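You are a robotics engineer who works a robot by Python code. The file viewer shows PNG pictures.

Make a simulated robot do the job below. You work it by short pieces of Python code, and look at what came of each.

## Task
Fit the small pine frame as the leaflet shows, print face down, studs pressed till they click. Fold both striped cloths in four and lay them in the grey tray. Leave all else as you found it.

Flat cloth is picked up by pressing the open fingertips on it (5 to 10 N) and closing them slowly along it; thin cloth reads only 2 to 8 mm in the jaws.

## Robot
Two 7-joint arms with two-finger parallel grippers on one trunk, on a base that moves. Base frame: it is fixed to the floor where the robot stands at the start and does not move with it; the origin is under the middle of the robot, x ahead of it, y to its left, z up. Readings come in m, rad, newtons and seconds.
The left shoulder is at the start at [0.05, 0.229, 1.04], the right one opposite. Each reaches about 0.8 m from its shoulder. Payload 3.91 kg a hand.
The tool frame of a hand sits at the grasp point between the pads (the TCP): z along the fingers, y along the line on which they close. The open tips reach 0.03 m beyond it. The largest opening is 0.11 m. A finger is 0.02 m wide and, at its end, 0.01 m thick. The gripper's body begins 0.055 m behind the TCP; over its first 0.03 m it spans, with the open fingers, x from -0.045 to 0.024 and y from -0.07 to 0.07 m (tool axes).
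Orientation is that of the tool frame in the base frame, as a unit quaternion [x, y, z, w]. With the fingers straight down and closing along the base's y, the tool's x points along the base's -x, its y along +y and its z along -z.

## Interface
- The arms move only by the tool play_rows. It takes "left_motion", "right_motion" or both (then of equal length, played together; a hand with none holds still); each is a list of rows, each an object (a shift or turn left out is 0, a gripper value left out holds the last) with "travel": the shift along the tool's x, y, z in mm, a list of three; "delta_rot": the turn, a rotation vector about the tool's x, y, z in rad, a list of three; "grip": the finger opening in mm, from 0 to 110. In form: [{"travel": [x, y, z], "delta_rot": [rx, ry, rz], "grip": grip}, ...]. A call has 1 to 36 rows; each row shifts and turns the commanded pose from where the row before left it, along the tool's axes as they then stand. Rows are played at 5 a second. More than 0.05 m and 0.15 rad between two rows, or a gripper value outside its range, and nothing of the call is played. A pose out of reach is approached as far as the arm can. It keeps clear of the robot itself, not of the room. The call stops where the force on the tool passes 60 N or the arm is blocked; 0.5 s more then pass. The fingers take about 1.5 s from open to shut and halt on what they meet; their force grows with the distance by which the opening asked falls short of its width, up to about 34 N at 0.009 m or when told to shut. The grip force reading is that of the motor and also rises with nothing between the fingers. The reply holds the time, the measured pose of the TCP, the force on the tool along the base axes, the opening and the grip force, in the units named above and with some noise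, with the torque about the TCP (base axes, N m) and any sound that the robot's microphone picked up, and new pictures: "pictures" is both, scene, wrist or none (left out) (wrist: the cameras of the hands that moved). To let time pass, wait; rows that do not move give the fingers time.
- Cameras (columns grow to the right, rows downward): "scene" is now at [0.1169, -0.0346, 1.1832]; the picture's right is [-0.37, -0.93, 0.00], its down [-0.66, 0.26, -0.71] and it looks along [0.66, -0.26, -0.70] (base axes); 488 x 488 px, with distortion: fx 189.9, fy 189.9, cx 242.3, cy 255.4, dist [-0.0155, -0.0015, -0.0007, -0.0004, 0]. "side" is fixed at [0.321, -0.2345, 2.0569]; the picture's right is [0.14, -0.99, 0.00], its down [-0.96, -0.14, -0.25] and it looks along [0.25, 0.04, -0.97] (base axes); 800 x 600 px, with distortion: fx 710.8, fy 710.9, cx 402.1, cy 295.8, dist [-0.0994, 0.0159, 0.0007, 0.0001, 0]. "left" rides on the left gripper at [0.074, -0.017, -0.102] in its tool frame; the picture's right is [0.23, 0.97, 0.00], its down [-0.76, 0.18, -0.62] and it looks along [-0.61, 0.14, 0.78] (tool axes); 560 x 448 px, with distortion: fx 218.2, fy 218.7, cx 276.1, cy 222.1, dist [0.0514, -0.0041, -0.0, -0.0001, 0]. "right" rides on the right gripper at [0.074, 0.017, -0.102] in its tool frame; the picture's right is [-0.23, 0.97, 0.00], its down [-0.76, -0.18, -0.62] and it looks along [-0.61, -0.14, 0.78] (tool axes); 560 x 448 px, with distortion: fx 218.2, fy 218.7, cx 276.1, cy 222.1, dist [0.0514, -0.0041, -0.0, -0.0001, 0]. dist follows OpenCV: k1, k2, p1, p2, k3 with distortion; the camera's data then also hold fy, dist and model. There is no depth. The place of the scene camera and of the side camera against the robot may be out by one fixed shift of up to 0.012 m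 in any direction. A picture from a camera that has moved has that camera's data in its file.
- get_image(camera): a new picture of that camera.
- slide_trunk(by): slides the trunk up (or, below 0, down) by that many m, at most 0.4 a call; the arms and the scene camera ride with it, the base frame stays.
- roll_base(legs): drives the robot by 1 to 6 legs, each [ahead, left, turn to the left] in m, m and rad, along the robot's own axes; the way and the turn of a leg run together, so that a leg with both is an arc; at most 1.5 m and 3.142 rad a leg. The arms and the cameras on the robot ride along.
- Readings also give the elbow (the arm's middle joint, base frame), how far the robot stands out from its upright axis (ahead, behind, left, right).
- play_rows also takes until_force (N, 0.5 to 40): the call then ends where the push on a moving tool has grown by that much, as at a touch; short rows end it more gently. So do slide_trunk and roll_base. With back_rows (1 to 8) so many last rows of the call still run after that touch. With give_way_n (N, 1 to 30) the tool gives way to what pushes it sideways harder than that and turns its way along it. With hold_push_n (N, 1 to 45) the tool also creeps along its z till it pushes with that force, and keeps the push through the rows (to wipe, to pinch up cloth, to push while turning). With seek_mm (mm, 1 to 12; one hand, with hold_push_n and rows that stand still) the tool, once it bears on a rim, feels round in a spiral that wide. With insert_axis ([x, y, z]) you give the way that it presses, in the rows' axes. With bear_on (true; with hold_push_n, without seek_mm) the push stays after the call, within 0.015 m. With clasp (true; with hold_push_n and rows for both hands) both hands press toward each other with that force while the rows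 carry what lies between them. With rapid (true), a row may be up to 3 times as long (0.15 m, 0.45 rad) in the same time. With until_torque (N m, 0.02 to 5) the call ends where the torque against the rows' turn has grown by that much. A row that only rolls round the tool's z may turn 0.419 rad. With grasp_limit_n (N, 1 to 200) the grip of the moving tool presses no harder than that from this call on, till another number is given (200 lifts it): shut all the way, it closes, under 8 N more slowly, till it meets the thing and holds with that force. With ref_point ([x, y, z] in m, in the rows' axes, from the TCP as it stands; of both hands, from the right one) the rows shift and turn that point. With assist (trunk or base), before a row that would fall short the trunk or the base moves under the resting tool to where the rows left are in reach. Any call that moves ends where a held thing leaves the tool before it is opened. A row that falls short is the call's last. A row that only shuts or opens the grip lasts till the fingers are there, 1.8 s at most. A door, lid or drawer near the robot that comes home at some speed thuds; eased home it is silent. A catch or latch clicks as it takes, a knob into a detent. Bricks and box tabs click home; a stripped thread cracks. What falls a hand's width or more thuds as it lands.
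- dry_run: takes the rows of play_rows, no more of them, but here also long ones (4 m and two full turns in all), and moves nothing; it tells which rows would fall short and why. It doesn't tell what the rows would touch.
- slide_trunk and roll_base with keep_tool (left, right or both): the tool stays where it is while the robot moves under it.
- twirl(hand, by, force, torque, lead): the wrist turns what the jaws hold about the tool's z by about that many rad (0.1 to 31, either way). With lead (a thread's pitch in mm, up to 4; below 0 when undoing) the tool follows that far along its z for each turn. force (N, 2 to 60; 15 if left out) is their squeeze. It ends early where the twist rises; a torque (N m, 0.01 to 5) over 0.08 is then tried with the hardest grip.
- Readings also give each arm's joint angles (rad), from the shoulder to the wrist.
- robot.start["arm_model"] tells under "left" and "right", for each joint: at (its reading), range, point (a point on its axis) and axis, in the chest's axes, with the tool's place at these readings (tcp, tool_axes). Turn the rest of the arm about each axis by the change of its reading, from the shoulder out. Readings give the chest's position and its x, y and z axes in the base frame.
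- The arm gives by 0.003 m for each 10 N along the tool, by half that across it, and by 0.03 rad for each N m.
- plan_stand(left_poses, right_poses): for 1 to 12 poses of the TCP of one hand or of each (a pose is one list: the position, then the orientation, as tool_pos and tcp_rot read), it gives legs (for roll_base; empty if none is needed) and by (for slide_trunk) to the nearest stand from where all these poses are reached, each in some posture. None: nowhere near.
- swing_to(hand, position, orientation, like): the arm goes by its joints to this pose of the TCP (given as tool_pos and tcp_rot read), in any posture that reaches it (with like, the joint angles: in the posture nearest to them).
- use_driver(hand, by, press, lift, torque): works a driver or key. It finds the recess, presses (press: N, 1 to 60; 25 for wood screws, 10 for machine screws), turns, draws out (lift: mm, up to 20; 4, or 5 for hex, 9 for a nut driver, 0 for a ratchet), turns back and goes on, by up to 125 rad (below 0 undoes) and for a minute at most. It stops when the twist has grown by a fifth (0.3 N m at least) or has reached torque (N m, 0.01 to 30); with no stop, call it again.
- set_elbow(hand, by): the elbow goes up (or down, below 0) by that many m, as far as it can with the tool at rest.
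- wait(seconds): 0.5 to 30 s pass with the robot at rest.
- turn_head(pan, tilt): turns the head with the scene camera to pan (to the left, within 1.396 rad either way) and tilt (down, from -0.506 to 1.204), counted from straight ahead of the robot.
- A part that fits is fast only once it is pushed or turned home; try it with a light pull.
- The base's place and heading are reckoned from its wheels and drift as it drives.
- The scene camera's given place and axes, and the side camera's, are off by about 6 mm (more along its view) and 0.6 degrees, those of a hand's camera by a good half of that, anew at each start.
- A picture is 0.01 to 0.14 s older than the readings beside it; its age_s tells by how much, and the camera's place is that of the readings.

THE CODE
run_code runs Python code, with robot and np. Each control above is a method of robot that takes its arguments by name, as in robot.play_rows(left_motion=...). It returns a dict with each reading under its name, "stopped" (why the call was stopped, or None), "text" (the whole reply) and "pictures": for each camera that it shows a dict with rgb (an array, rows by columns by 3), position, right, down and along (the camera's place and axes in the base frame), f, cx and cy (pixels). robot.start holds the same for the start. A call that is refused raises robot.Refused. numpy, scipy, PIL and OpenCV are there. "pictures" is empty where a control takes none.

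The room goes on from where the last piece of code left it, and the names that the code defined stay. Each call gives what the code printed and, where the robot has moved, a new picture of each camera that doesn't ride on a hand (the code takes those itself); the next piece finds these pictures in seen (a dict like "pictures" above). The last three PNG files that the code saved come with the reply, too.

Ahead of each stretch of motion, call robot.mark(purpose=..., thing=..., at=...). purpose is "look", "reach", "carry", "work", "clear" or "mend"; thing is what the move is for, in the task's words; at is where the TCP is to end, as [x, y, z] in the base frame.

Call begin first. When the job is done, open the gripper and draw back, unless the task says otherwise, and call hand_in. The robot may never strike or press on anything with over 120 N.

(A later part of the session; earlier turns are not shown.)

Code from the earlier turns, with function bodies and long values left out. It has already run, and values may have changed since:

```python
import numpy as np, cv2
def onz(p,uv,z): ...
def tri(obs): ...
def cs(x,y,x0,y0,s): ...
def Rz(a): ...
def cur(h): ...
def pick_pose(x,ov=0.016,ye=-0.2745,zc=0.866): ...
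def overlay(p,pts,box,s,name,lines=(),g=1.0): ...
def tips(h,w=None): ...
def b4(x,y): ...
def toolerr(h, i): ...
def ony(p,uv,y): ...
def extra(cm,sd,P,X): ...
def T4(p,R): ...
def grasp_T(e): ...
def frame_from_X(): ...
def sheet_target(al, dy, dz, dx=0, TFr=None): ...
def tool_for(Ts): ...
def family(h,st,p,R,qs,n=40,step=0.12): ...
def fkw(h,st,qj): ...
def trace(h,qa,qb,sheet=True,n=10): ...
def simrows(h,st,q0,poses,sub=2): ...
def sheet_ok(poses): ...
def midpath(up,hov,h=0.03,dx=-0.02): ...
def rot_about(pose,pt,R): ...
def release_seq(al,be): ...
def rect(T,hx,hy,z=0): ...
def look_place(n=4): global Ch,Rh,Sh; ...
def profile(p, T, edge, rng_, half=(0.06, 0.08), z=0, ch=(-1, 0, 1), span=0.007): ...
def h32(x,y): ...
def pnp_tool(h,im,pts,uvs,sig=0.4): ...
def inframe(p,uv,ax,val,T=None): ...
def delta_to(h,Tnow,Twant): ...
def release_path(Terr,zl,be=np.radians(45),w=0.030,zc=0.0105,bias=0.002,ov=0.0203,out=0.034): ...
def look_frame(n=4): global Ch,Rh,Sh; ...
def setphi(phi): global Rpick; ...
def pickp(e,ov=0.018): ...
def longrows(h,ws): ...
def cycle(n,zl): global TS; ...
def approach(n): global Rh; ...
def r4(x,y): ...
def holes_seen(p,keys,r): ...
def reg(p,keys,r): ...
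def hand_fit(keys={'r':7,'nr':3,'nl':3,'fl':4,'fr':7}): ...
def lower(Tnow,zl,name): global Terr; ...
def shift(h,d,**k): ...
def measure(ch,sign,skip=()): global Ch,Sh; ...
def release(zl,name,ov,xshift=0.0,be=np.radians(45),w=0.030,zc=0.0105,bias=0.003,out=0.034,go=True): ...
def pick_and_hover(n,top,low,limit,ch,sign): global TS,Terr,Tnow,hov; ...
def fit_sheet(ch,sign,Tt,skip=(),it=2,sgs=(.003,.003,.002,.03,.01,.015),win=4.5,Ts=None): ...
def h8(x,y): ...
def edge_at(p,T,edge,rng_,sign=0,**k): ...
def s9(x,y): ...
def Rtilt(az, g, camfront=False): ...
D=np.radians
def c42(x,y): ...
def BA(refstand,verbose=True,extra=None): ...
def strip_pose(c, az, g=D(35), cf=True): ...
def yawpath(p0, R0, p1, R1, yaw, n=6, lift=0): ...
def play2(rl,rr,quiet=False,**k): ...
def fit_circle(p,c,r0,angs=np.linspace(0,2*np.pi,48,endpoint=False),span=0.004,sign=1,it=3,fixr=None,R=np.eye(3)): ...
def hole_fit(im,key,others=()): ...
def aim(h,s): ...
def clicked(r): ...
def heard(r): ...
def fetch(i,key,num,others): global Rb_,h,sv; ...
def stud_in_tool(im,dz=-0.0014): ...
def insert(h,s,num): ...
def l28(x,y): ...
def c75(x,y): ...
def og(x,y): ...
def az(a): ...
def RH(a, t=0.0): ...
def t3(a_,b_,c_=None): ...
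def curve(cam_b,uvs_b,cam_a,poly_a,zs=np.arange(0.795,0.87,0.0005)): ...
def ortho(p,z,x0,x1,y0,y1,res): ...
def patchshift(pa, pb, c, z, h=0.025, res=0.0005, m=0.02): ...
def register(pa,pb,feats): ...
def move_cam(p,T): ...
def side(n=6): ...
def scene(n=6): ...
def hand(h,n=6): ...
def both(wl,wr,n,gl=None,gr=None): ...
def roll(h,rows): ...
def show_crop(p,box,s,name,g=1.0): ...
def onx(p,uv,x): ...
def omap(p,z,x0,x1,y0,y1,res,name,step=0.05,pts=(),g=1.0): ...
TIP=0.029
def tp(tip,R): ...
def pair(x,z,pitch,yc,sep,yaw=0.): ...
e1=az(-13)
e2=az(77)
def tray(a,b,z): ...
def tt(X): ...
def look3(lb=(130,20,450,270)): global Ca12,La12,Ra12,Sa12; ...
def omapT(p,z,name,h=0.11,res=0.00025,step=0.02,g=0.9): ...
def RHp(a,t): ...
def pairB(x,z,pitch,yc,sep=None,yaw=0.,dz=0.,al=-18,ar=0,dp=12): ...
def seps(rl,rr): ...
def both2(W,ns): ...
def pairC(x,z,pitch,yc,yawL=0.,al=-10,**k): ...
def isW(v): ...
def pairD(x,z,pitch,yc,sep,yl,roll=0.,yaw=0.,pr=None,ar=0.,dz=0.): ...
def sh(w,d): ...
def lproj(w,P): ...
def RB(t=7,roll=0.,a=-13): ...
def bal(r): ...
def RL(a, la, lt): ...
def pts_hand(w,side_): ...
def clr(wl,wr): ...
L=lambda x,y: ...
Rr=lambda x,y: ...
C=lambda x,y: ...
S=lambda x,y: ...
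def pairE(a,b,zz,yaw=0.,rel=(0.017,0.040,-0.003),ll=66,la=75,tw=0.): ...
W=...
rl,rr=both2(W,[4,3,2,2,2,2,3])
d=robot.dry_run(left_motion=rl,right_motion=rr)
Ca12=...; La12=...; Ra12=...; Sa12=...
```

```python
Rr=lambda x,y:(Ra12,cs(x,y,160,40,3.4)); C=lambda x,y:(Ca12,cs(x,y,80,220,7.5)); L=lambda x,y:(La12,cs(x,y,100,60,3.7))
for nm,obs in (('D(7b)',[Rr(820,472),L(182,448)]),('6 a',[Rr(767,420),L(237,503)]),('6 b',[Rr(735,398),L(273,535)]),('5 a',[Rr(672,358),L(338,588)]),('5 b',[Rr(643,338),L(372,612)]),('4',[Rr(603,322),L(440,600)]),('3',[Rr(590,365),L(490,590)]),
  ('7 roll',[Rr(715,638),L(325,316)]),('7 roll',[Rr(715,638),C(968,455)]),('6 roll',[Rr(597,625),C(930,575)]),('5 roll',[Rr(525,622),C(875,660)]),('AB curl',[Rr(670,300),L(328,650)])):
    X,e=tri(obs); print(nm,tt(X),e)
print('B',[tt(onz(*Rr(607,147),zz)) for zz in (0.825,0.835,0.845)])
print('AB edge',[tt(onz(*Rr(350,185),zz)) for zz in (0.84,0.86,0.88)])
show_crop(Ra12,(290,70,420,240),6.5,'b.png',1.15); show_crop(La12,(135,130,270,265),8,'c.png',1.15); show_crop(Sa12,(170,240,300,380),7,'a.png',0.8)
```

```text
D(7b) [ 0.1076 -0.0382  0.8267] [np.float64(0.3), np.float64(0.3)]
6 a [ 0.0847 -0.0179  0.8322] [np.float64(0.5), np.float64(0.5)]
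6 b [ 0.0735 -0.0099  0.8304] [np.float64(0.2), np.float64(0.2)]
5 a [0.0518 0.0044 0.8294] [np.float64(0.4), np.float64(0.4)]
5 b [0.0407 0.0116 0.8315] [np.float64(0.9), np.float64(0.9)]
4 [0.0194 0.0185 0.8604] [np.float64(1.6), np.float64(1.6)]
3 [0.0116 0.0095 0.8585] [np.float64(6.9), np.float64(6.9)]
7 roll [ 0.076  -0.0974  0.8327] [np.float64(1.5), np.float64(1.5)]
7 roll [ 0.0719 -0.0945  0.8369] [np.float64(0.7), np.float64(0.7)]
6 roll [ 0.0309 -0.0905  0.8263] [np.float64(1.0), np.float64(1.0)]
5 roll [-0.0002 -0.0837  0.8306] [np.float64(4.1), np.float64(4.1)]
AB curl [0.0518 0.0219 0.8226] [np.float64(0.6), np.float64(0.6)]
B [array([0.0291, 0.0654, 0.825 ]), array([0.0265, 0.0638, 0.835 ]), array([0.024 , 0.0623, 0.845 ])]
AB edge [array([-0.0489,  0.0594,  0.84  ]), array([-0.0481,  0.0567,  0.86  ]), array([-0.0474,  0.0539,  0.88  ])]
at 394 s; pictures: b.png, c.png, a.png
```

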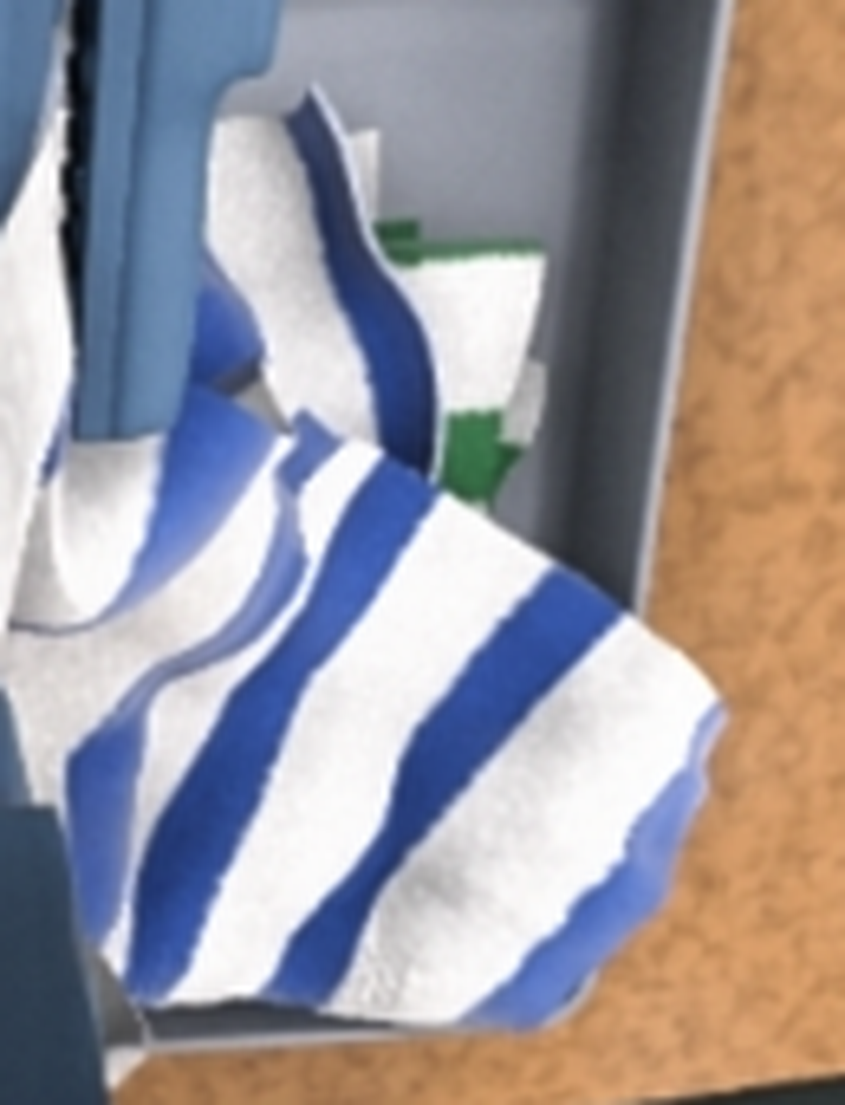

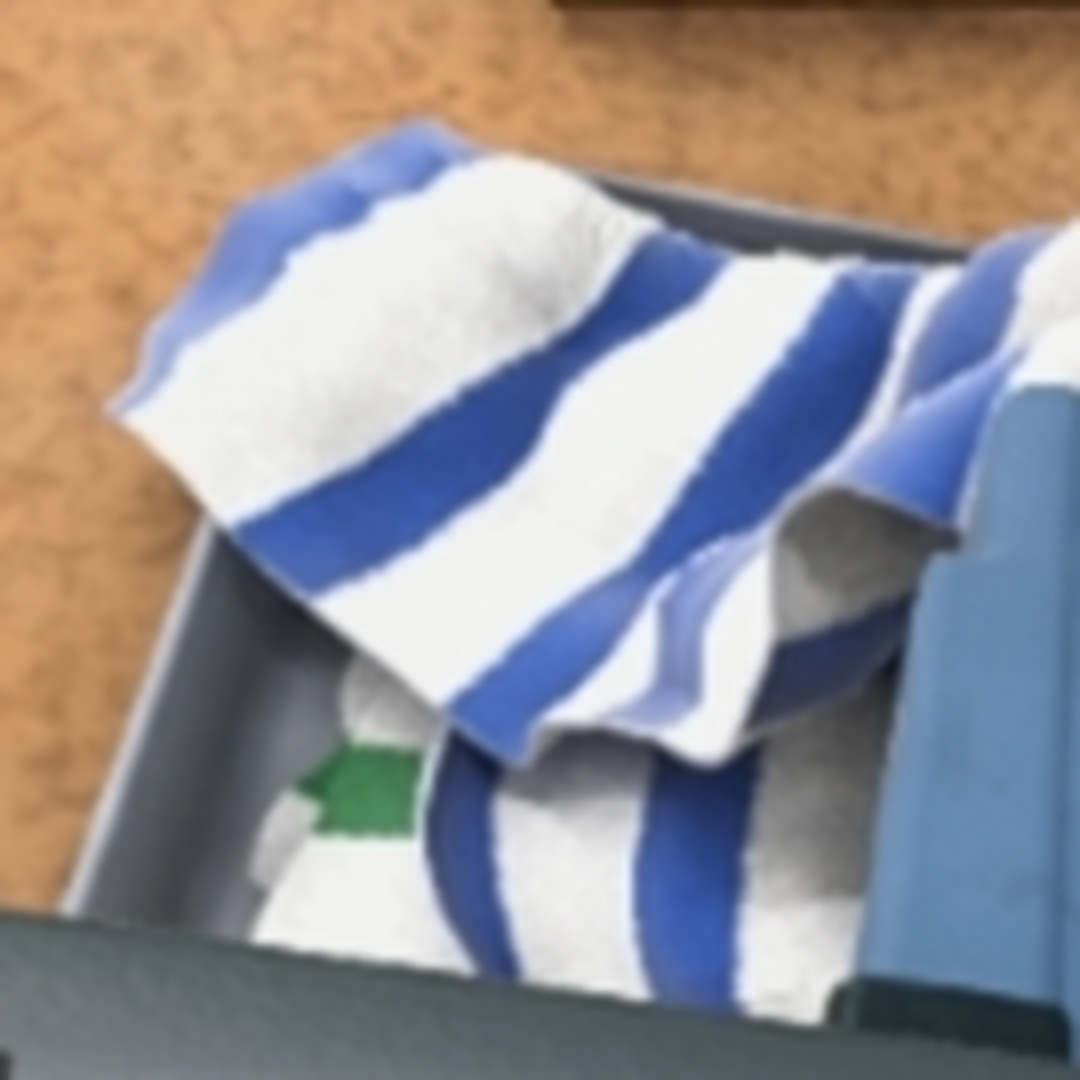

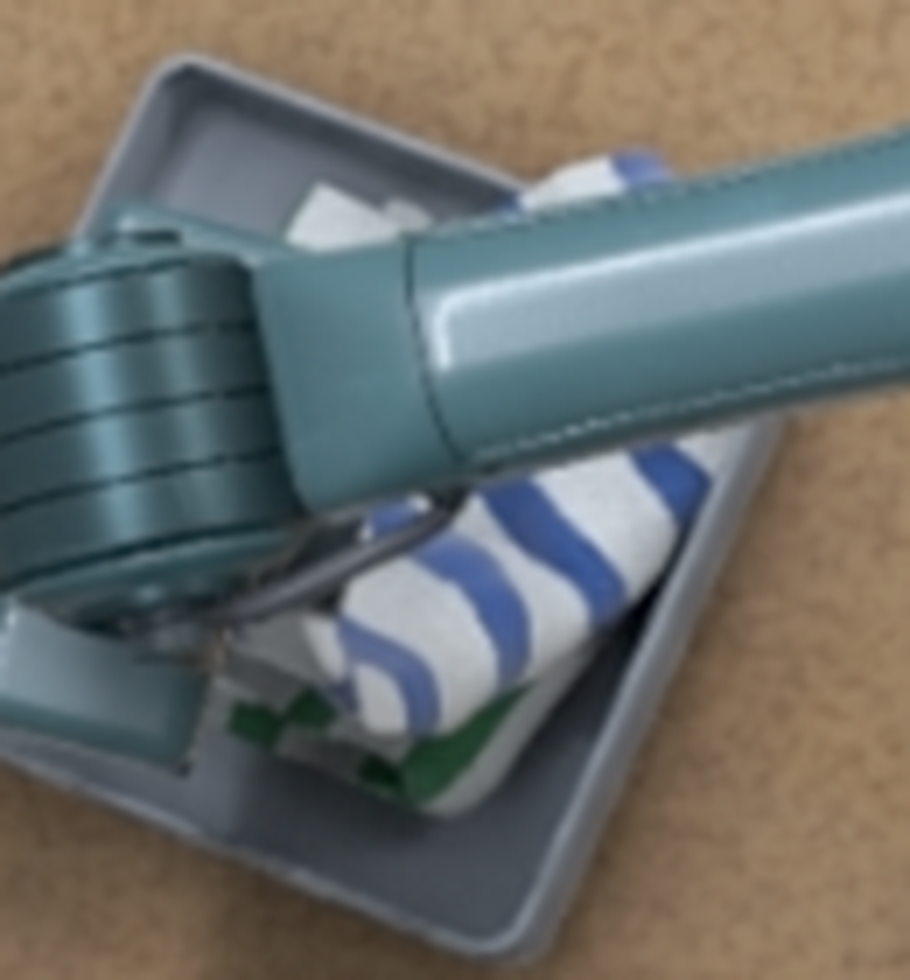

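```python
l0,r0=W[-1]
lb=(l0[0]-0.045*l0[1][:,2],l0[1])
WW=[(l0,r0),(lb,r0),(tp(tray(0.025,0.105,0.95),RH(-106,62)),tp(tray(-0.018,-0.012,0.988),RL(92,75,16))),(tp(tray(0.075,0.115,0.94),RH(-110,58)),tp(tray(0.012,-0.012,1.04),RL(101,72,16))),(tp(tray(0.095,0.105,0.93),RH(-112,57)),tp(tray(0.022,-0.005,1.09),RL(110,70,16)))]
rl,rr=both2(WW,[2,3,3,3,4])
for i,row in enumerate(rl): row['grip']=[12,22,26,30,34][i] if i<5 else 44
d=robot.dry_run(left_motion=rl,right_motion=rr); print(d['text'],[clr(*w)[0] for w in WW])
if 'every row' in d['text']:
    robot.mark(purpose='mend',thing='blue striped cloth',at=[float(v) for v in WW[-1][0][0]])
    r=play2(rl,rr)
    La12=hand('left',6); Ca12=scene(10); Sa12=side(8); Ra12=hand('right',6)
    show_crop(Ca12,(60,150,240,350),5.5,'a.png',0.75); show_crop(Ra12,(160,60,440,280),4.2,'b.png',1.0); show_crop(La12,(130,0,450,270),3.7,'c.png',0.9)
```

```text
every row is in reach [np.float64(0.023), np.float64(0.067), np.float64(0.104), np.float64(0.148), np.float64(0.166)]
t 397.5 stopped: None
  left pos [0.6798 0.2427 0.9471] z [-0.312 -0.783 -0.538] F [0.4, 1.3, -0.3] T [-0.13, 0.05, 0.01] w 0.0437 gf 0.0 q [ 1.46  0.27 -1.42  0.49 -0.78  1.9  -1.84]
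  right pos [0.5719 0.1182 1.1163] z [ 0.089  0.247 -0.965] F [-0.4, 0.5, -0.3] T [-0.05, -0.03, -0.06] w 0.0029 gf 34.6 q [ 1.85  0.25 -1.24  1.61 -1.39  1.71 -0.22]
  > left joints allow a turn about the tool's z of: [1.222, -5.061]
  > right joints allow a turn about the tool's z of: [3.316, -2.793]
  elbows [0.4401, 0.358, 1.0631] [0.5801, -0.2048, 1.1831] chest z 1.0924
at 400 s; pictures: scene, side, a.png, b.png, c.png
```

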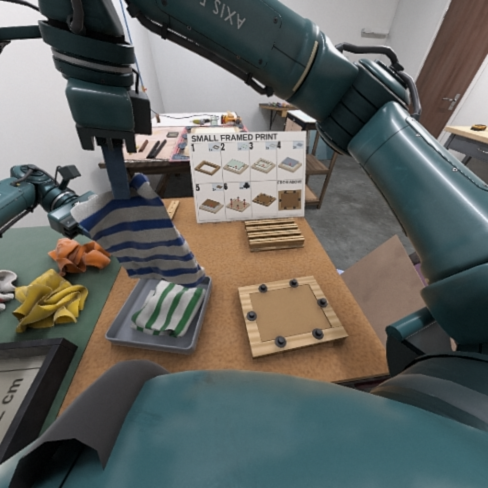

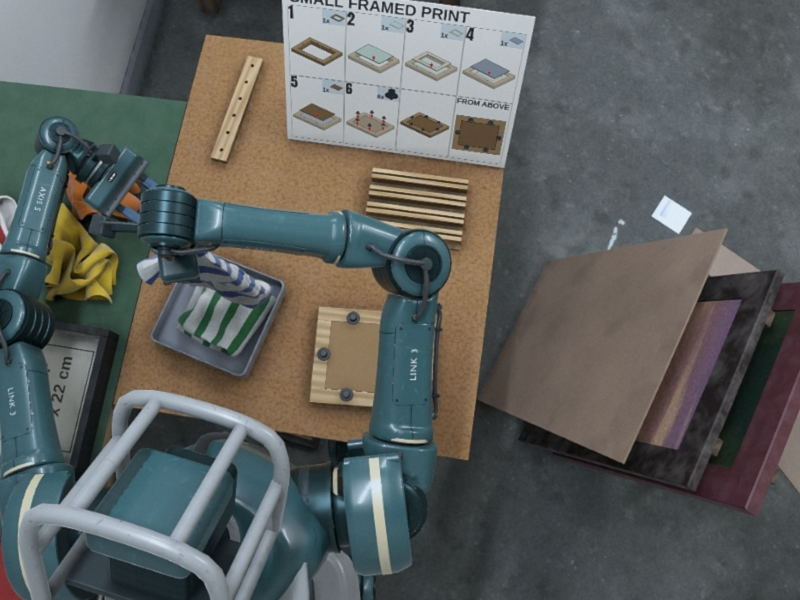

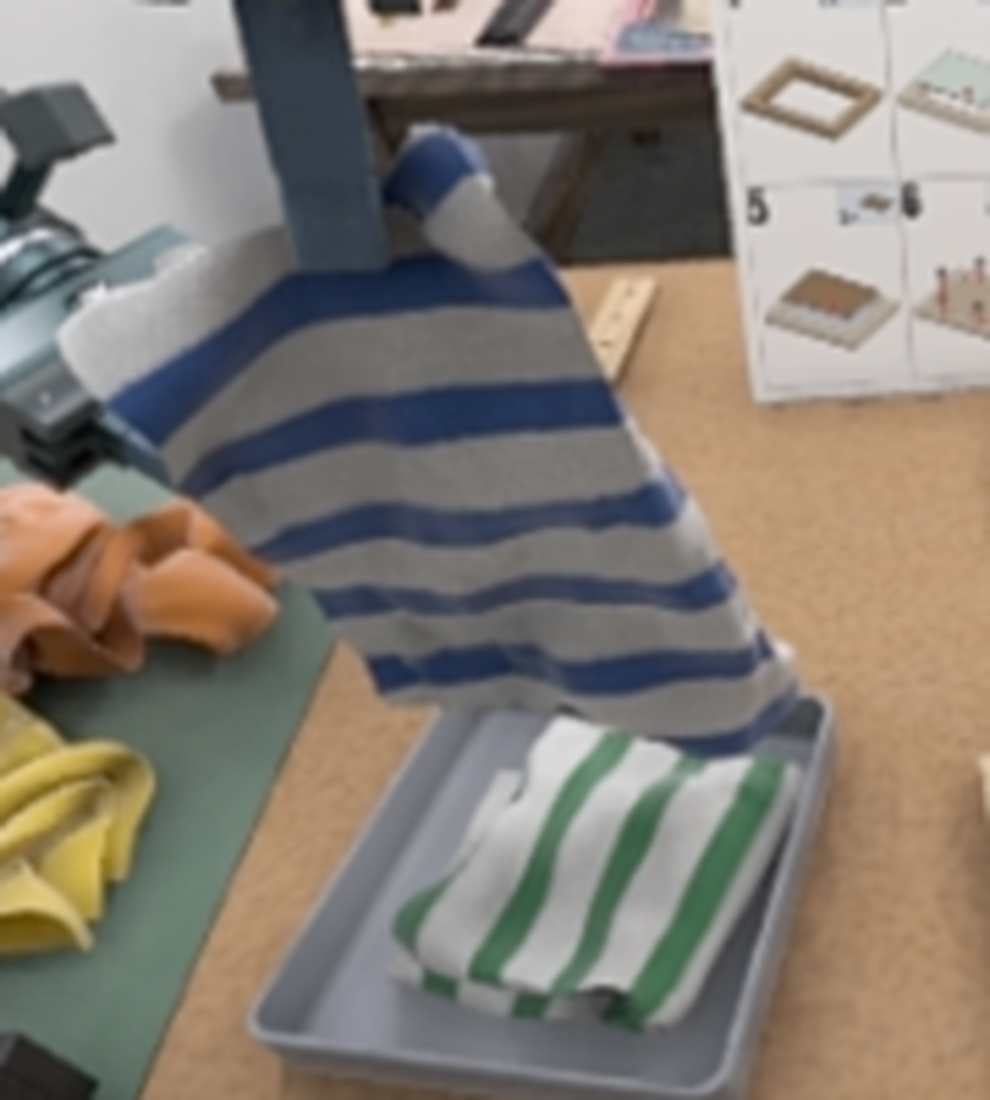

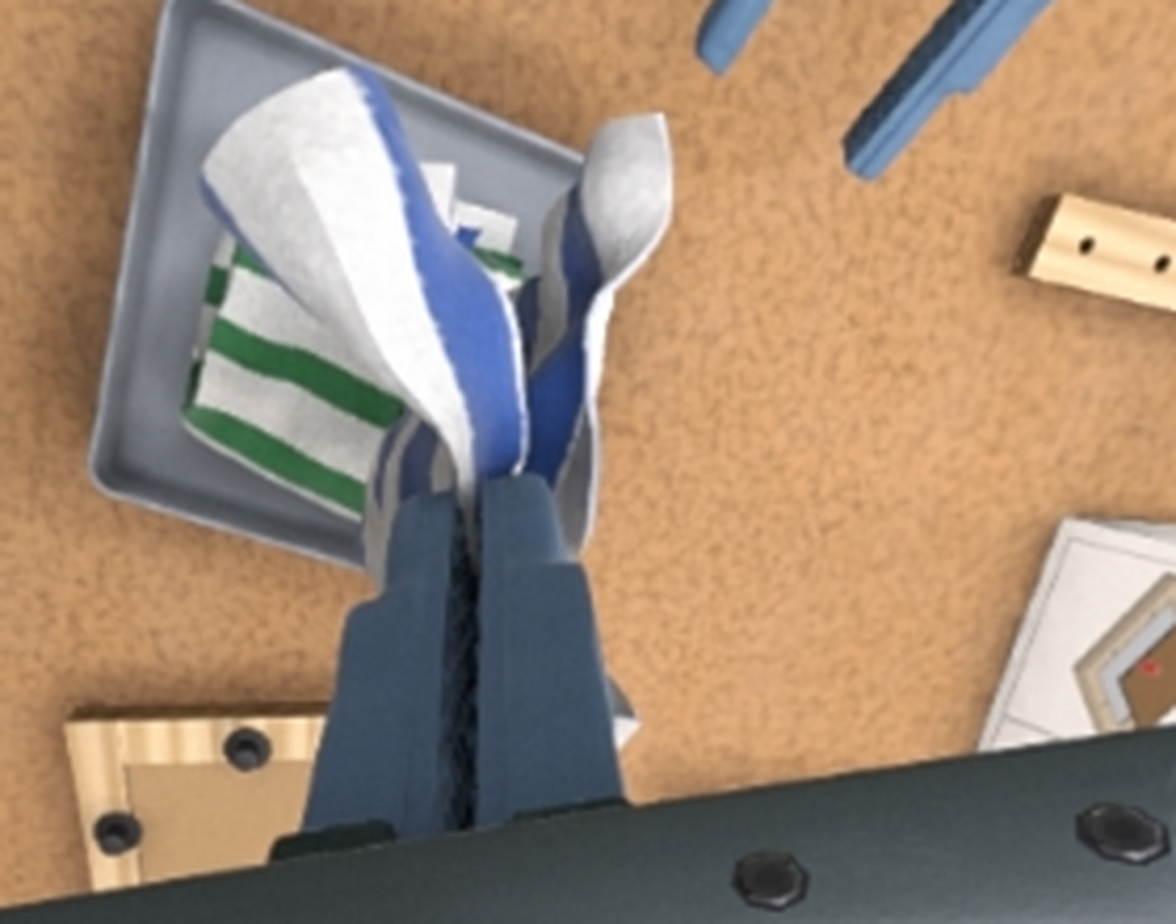

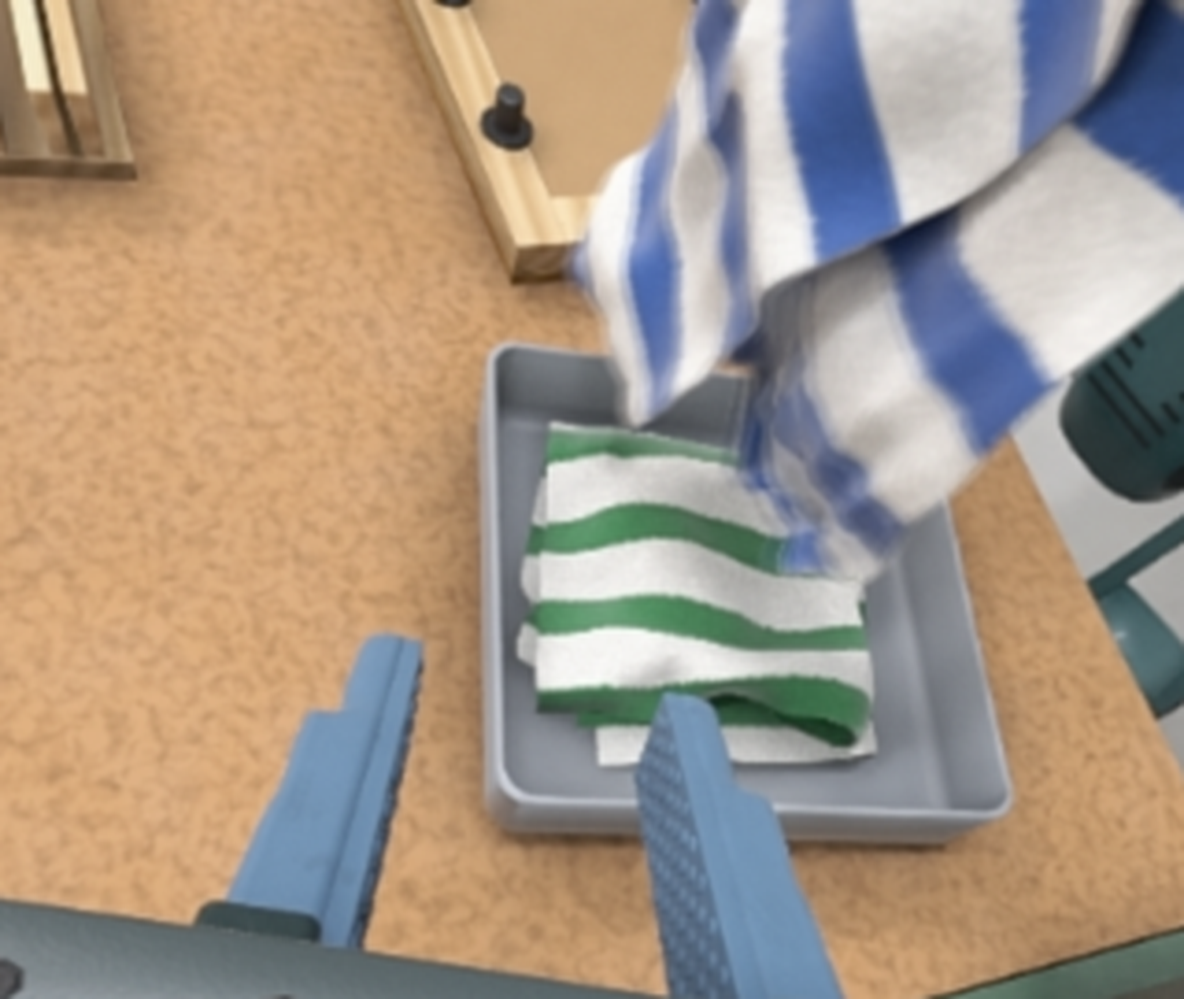

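```python
La12=hand('left',8); Ca12=scene(10); Sa12=side(10); Ra12=hand('right',6)
show_crop(Sa12,(185,235,295,325),10,'a.png',0.8); show_crop(Ca12,(150,235,225,300),14,'b.png',0.7); show_crop(La12,(265,0,425,170),6,'c.png',0.95)
```

```text
at 400 s; pictures: a.png, b.png, c.png
```

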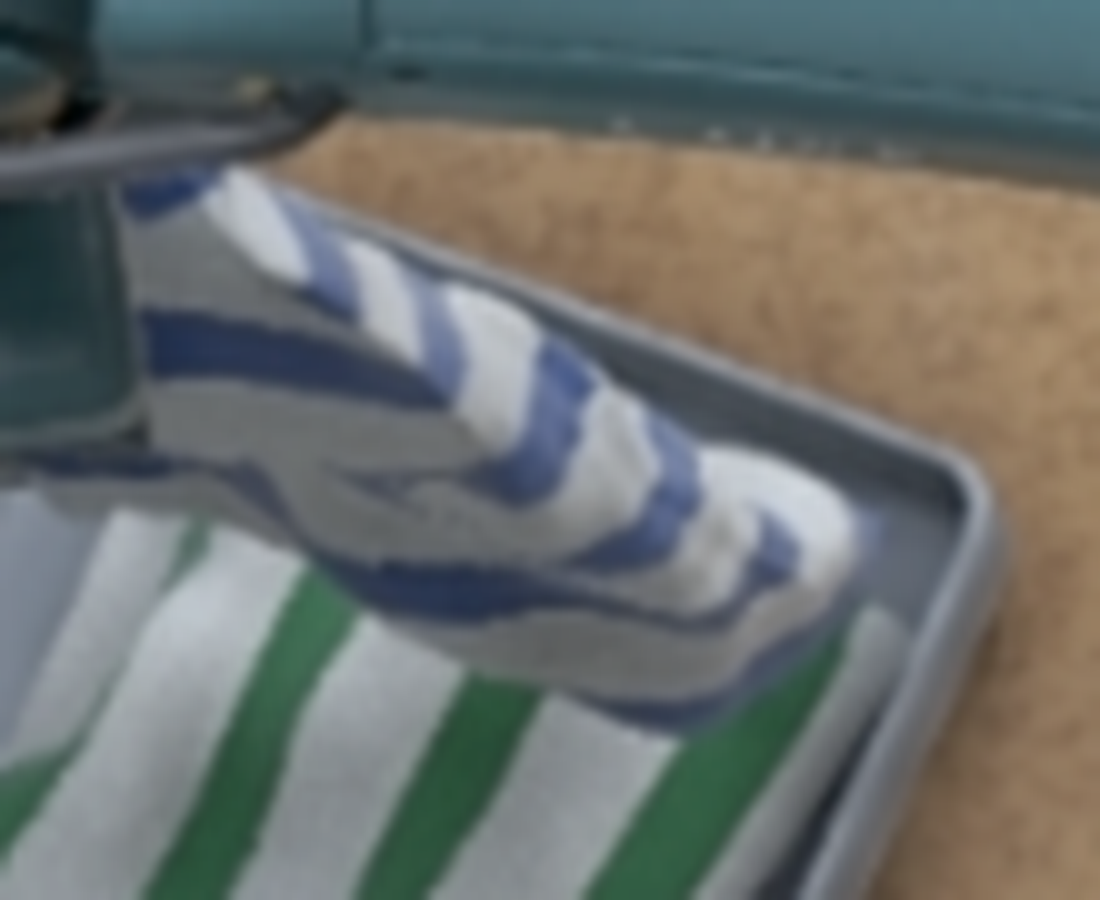

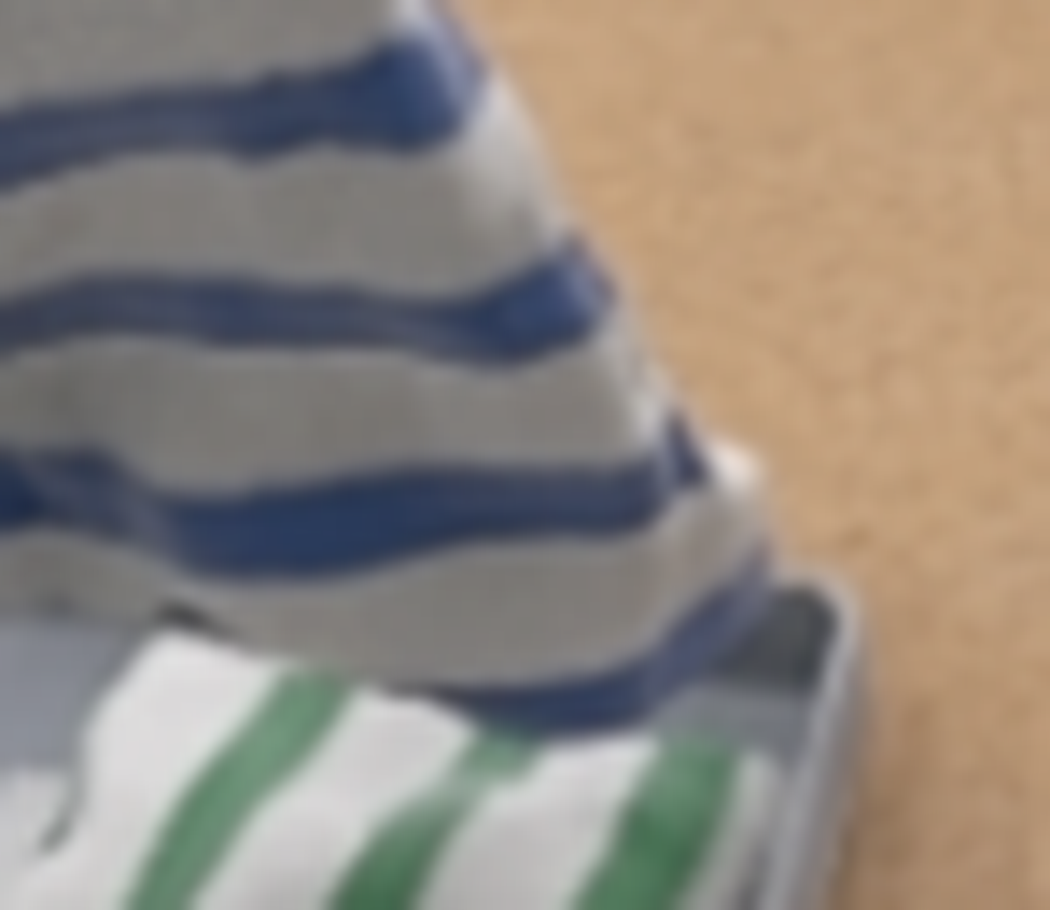

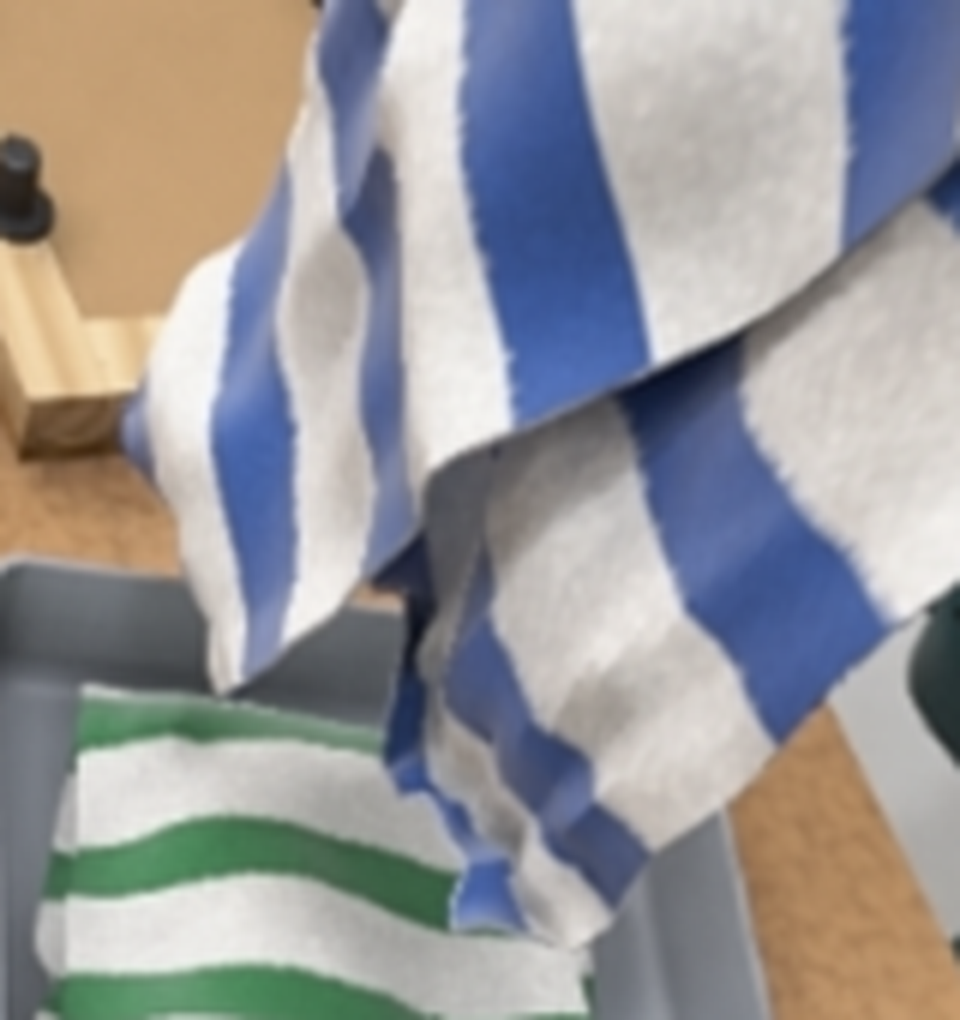

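```python
L=lambda x,y:(La12,cs(x,y,265,0,6)); C=lambda x,y:(Ca12,cs(x,y,150,235,14)); S=lambda x,y:(Sa12,cs(x,y,185,235,10))
LaD=La12
for nm,uv in (('3a',(845,250)),('4b',(652,365)),('4a',(515,428)),('5b',(420,530)),('5a',(365,575)),('6b',(283,650)),('6a',(245,680)),('w',(222,690))):
    print(nm,[tt(onz(*L(*uv),zz)).tolist() for zz in (1.0,0.97,0.94,0.91,0.88)])
for nm,obs in (('7 tip',[L(122,430),S(880,518)]),('7 tip',[L(122,430),C(775,565)]),('6 bulge',[L(265,200),S(775,520)]),('B',[L(455,925),(Ra12,cs(478,228,160,60,4.2))]),('AB6',[L(625,880),(Ca12,cs(376,675,60,150,5.5))])):
    X,e=tri(obs); print(nm,tt(X),e)
```

```text
3a [[0.0362, 0.0524, 1.0], [-0.0011, -0.0015, 0.97], [-0.0384, -0.0553, 0.94], [-0.0757, -0.1092, 0.91], [-0.113, -0.1631, 0.88]]
4b [[0.0572, 0.0694, 1.0], [0.0291, 0.0229, 0.97], [0.001, -0.0235, 0.94], [-0.0272, -0.07, 0.91], [-0.0553, -0.1164, 0.88]]
4a [[0.0702, 0.0783, 1.0], [0.0478, 0.0357, 0.97], [0.0254, -0.0068, 0.94], [0.003, -0.0494, 0.91], [-0.0194, -0.0919, 0.88]]
5b [[0.0793, 0.0897, 1.0], [0.0609, 0.0521, 0.97], [0.0424, 0.0146, 0.94], [0.024, -0.023, 0.91], [0.0056, -0.0606, 0.88]]
5a [[0.0841, 0.0946, 1.0], [0.0677, 0.0592, 0.97], [0.0514, 0.0237, 0.94], [0.035, -0.0117, 0.91], [0.0187, -0.0471, 0.88]]
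6b [[0.0909, 0.1022, 1.0], [0.0775, 0.0701, 0.97], [0.0641, 0.038, 0.94], [0.0508, 0.006, 0.91], [0.0374, -0.0261, 0.88]]
6a [[0.0938, 0.1052, 1.0], [0.0818, 0.0744, 0.97], [0.0697, 0.0436, 0.94], [0.0576, 0.0128, 0.91], [0.0456, -0.018, 0.88]]
w [[0.0956, 0.1062, 1.0], [0.0842, 0.0759, 0.97], [0.0729, 0.0456, 0.94], [0.0616, 0.0153, 0.91], [0.0503, -0.015, 0.88]]
7 tip [ 0.0645 -0.0897  0.8692] [np.float64(1.0), np.float64(1.0)]
7 tip [ 0.0631 -0.091   0.8678] [np.float64(0.1), np.float64(0.1)]
6 bulge [ 0.0494 -0.0862  0.9152] [np.float64(0.9), np.float64(0.9)]
B [0.0237 0.0482 0.9025] [np.float64(1.4), np.float64(1.4)]
AB6 [0.0077 0.052  0.9216] [np.float64(2.4), np.float64(2.4)]
at 400 s; pictures: none, as the robot has not moved
```

```python
pR0,RR0=cur('right'); tR0=pR0+TIP*RR0[:,2]
Rn=tp(tray(0.0,0.005,1.09),Rz(D(25))@RL(110,70,16)); Ln=tp(tray(0.040,0.092,0.925),RH(-103,60))
rl,rr=both2([(Ln,Rn)],[7]); d=robot.dry_run(left_motion=rl,right_motion=rr); print(d['text'],clr(Ln,Rn))
if 'every row' in d['text']:
    r=play2(rl,rr)
    La12=hand('left',6); Ca12=scene(10); Sa12=side(8); Ra12=hand('right',6)
    La12=hand('left',6)
    show_crop(Ca12,(60,150,240,350),5.5,'a.png',0.75); show_crop(Ra12,(160,60,440,280),4.2,'b.png',1.0); show_crop(La12,(170,0,430,260),4.2,'c.png',0.9)
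```

```text
every row is in reach (np.float64(0.14), array([ 0.092,  0.001, -0.095]), array([0.011, 0.014, 0.03 ]))
t 401.4 stopped: None
  left pos [0.6196 0.2408 0.9393] z [-0.192 -0.843 -0.503] F [1.0, 0.6, 0.0] T [-0.06, 0.07, -0.09] w 0.0437 gf 0.1 q [ 1.37  0.67 -1.41  1.19 -0.68  1.54 -1.59]
  right pos [0.5558 0.1331 1.1182] z [-0.029  0.273 -0.961] F [-0.7, 0.8, -0.4] T [-0.07, -0.07, -0.05] w 0.0029 gf 34.2 q [ 1.8   0.2  -1.18  1.56 -1.34  1.72 -0.64]
  > left joints allow a turn about the tool's z of: [1.571, -5.061]
  > right joints allow a turn about the tool's z of: [4.538, -2.269]
  elbows [0.3599, 0.4552, 1.045] [0.582, -0.189, 1.171] chest z 1.0923
at 402 s; pictures: scene, side, a.png, b.png, c.png
```

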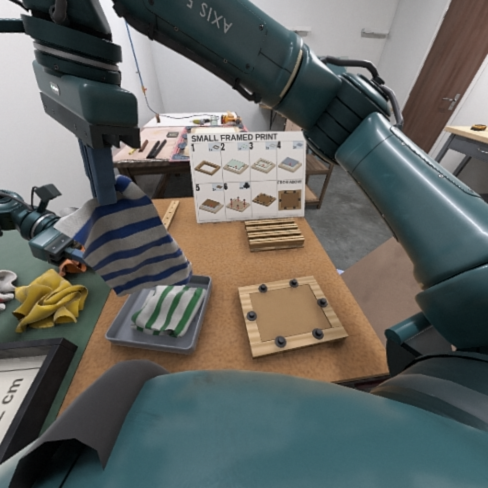

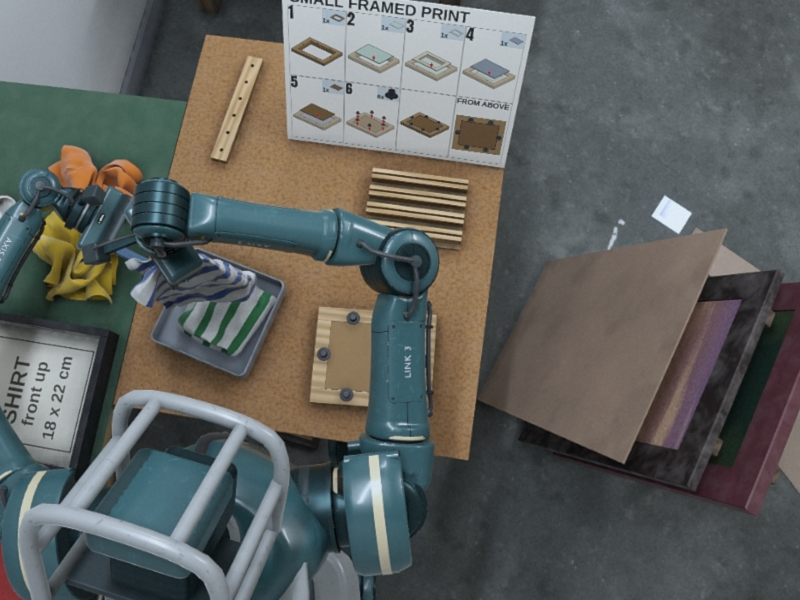

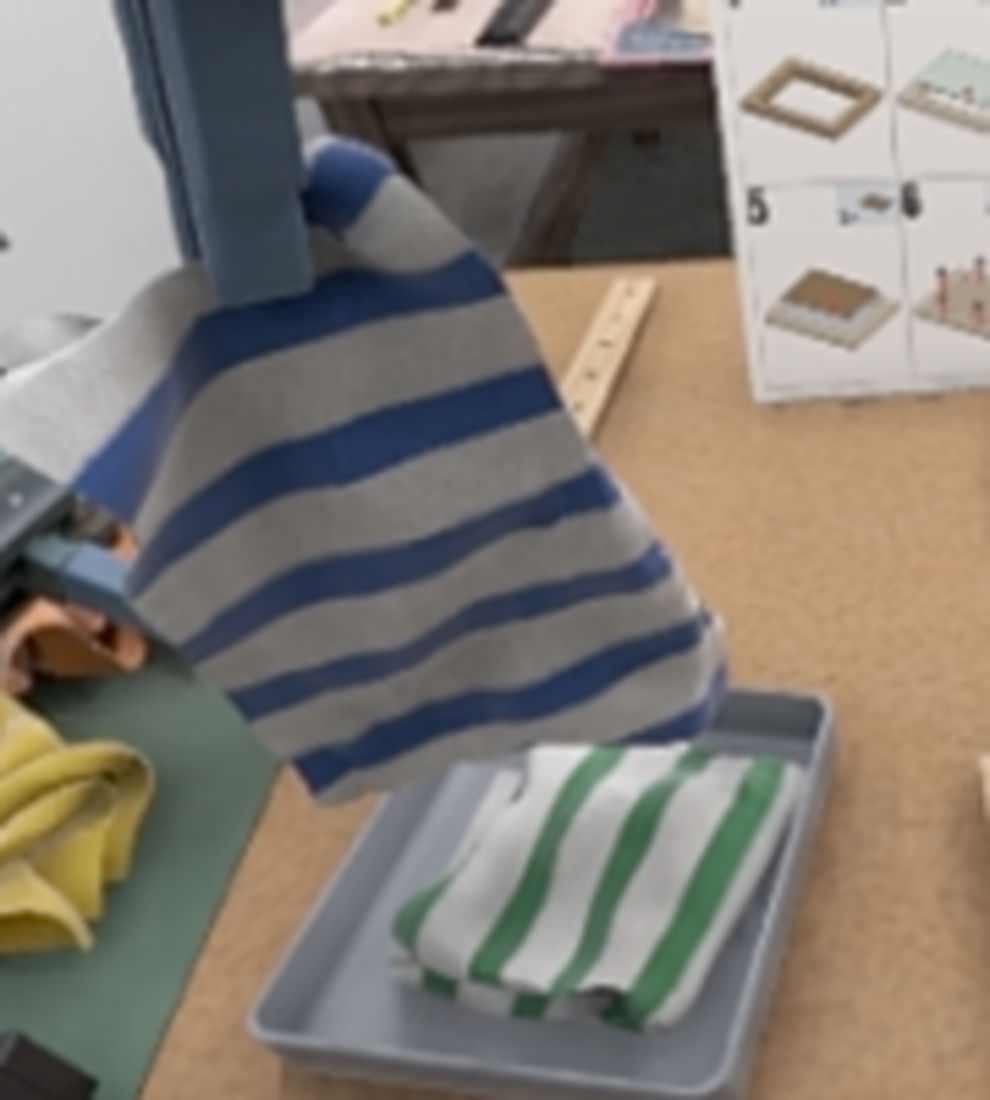

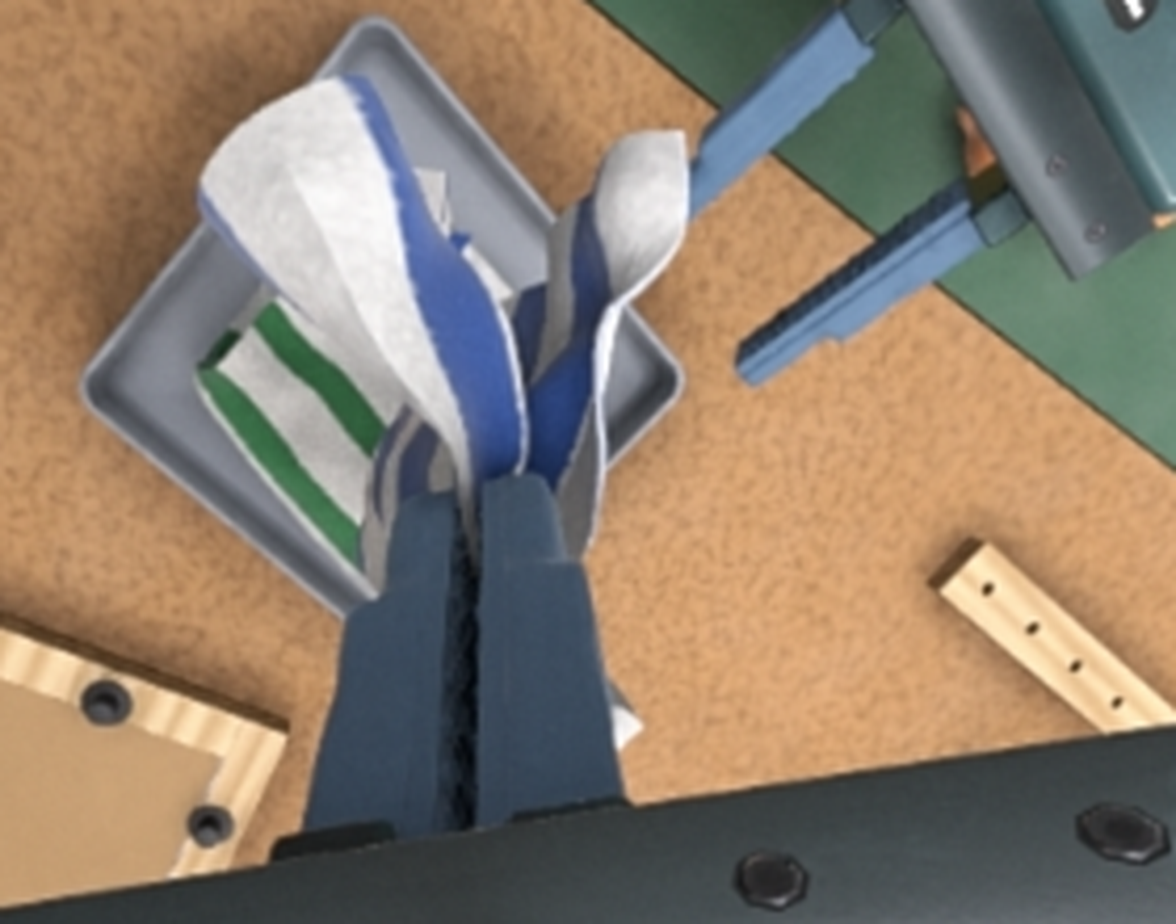

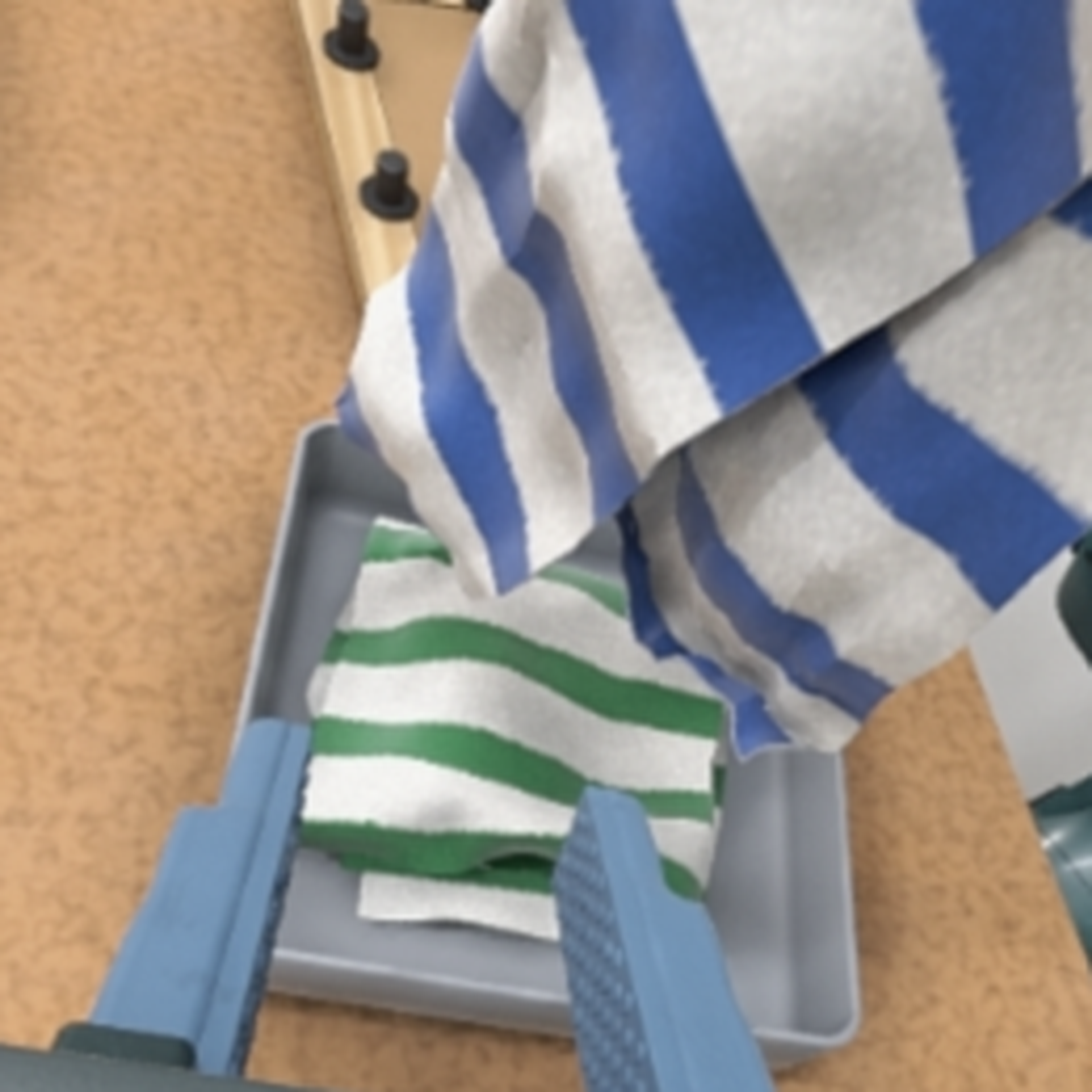

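```python
pR1,RR1=cur('right'); tR1=pR1+TIP*RR1[:,2]; Q=Rz(D(25))
LaT=dict(LaD); LaT['position']=tR1+Q@(np.array(LaD['position'])-tR0)
for k in ('right','down','along'): LaT[k]=Q@np.array(LaD[k])
L0=lambda x,y:(LaT,cs(x,y,265,0,6)); L=lambda x,y:(La12,cs(x,y,170,0,4.2)); C=lambda x,y:(Ca12,cs(x,y,60,150,5.5))
for nm,a,b in (('3a',(845,250),(975,258)),('4b',(652,365),(823,352)),('4a',(515,428),(723,416)),('5b',(420,530),(640,485)),('5a',(365,575),(593,528)),('6b',(283,650),(530,577)),('6a',(245,680),(498,594)),('w',(222,690),(468,595)),('7tip',(122,430),(335,408)),('B',(455,925),(742,756)),('AB6b',(650,855),(893,690)),('AB5b',(895,628),(1090,525))):
    X,e=tri([L0(*a),L(*b)]); print(nm,tt(X),e)
print('7tip',[tt(tri([L(335,408),C(728,672)])[0])],'AB6',tt(tri([L(878,705),C(305,778)])[0]))
```

```text
3a [-0.0193  0.0224  0.9826] [np.float64(0.2), np.float64(0.2)]
4b [-0.0077  0.02    0.9642] [np.float64(0.0), np.float64(0.0)]
4a [0.004  0.025  0.9541] [np.float64(0.1), np.float64(0.1)]
5b [0.0092 0.0156 0.93  ] [np.float64(0.2), np.float64(0.2)]
5a [0.0142 0.0158 0.9189] [np.float64(1.1), np.float64(1.1)]
6b [0.0218 0.0093 0.8951] [np.float64(0.8), np.float64(0.8)]
6a [0.0264 0.0022 0.8797] [np.float64(0.6), np.float64(0.6)]
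w [ 0.0313 -0.0138  0.8601] [np.float64(1.0), np.float64(1.0)]
7tip [ 0.0767 -0.0712  0.8573] [np.float64(0.2), np.float64(0.2)]
B [-0.0228  0.0569  0.9072] [np.float64(0.6), np.float64(0.6)]
AB6b [-0.0395  0.0546  0.9322] [np.float64(0.4), np.float64(0.4)]
AB5b [-0.0428  0.0538  0.9714] [np.float64(0.2), np.float64(0.2)]
7tip [array([ 0.0733, -0.0573,  0.8665])] AB6 [-0.0405  0.0498  0.9242]
at 402 s; pictures: none, as the robot has not moved
```

```python
for nm,a,b in (('hem kink',(400,792),(660,660)),('hem 2',(388,735),(635,635)),('hem 3',(408,610),(622,545)),('hem 0',(470,860),(735,705)),('6 kink',(590,770),(835,640))):
    X,e=tri([L0(*a),L(*b)]); print(nm,tt(X),e)
for nm,uv in (('hem2',(635,635)),('hem3',(622,545))): print(nm,[tt(onz(*L(*uv),zz)).tolist() for zz in (0.89,0.88,0.87,0.86)])
for uv in ((440,765),(520,742),(620,745),(700,735)): print(uv,[tt(onz(*C(*uv),zz)).tolist() for zz in (0.90,0.88,0.865)])
```

```text
hem kink [-0.0071  0.0316  0.9013] [np.float64(0.3), np.float64(0.3)]
hem 2 [-0.0003  0.0292  0.9065] [np.float64(1.1), np.float64(1.1)]
hem 3 [0.0057 0.0123 0.9136] [np.float64(1.6), np.float64(1.6)]
hem 0 [-0.0209  0.0454  0.9085] [np.float64(0.3), np.float64(0.3)]
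6 kink [-0.0265  0.0489  0.9353] [np.float64(0.4), np.float64(0.4)]
hem2 [[-0.0054, 0.0157, 0.89], [-0.0091, 0.0067, 0.88], [-0.0127, -0.0023, 0.87], [-0.0163, -0.0114, 0.86]]
hem3 [[-0.0011, -0.0106, 0.89], [-0.0045, -0.0212, 0.88], [-0.0079, -0.0318, 0.87], [-0.0112, -0.0423, 0.86]]
(440, 765) [[-0.0131, 0.0222, 0.9], [-0.0006, 0.0365, 0.88], [0.0088, 0.0473, 0.865]]
(520, 742) [[0.0004, -0.0029, 0.9], [0.0138, 0.0099, 0.88], [0.0238, 0.0194, 0.865]]
(620, 745) [[0.0034, -0.0411, 0.9], [0.0169, -0.0307, 0.88], [0.0271, -0.0229, 0.865]]
(700, 735) [[0.0114, -0.0697, 0.9], [0.0254, -0.0611, 0.88], [0.0359, -0.0546, 0.865]]
at 402 s; pictures: none, as the robot has not moved
```

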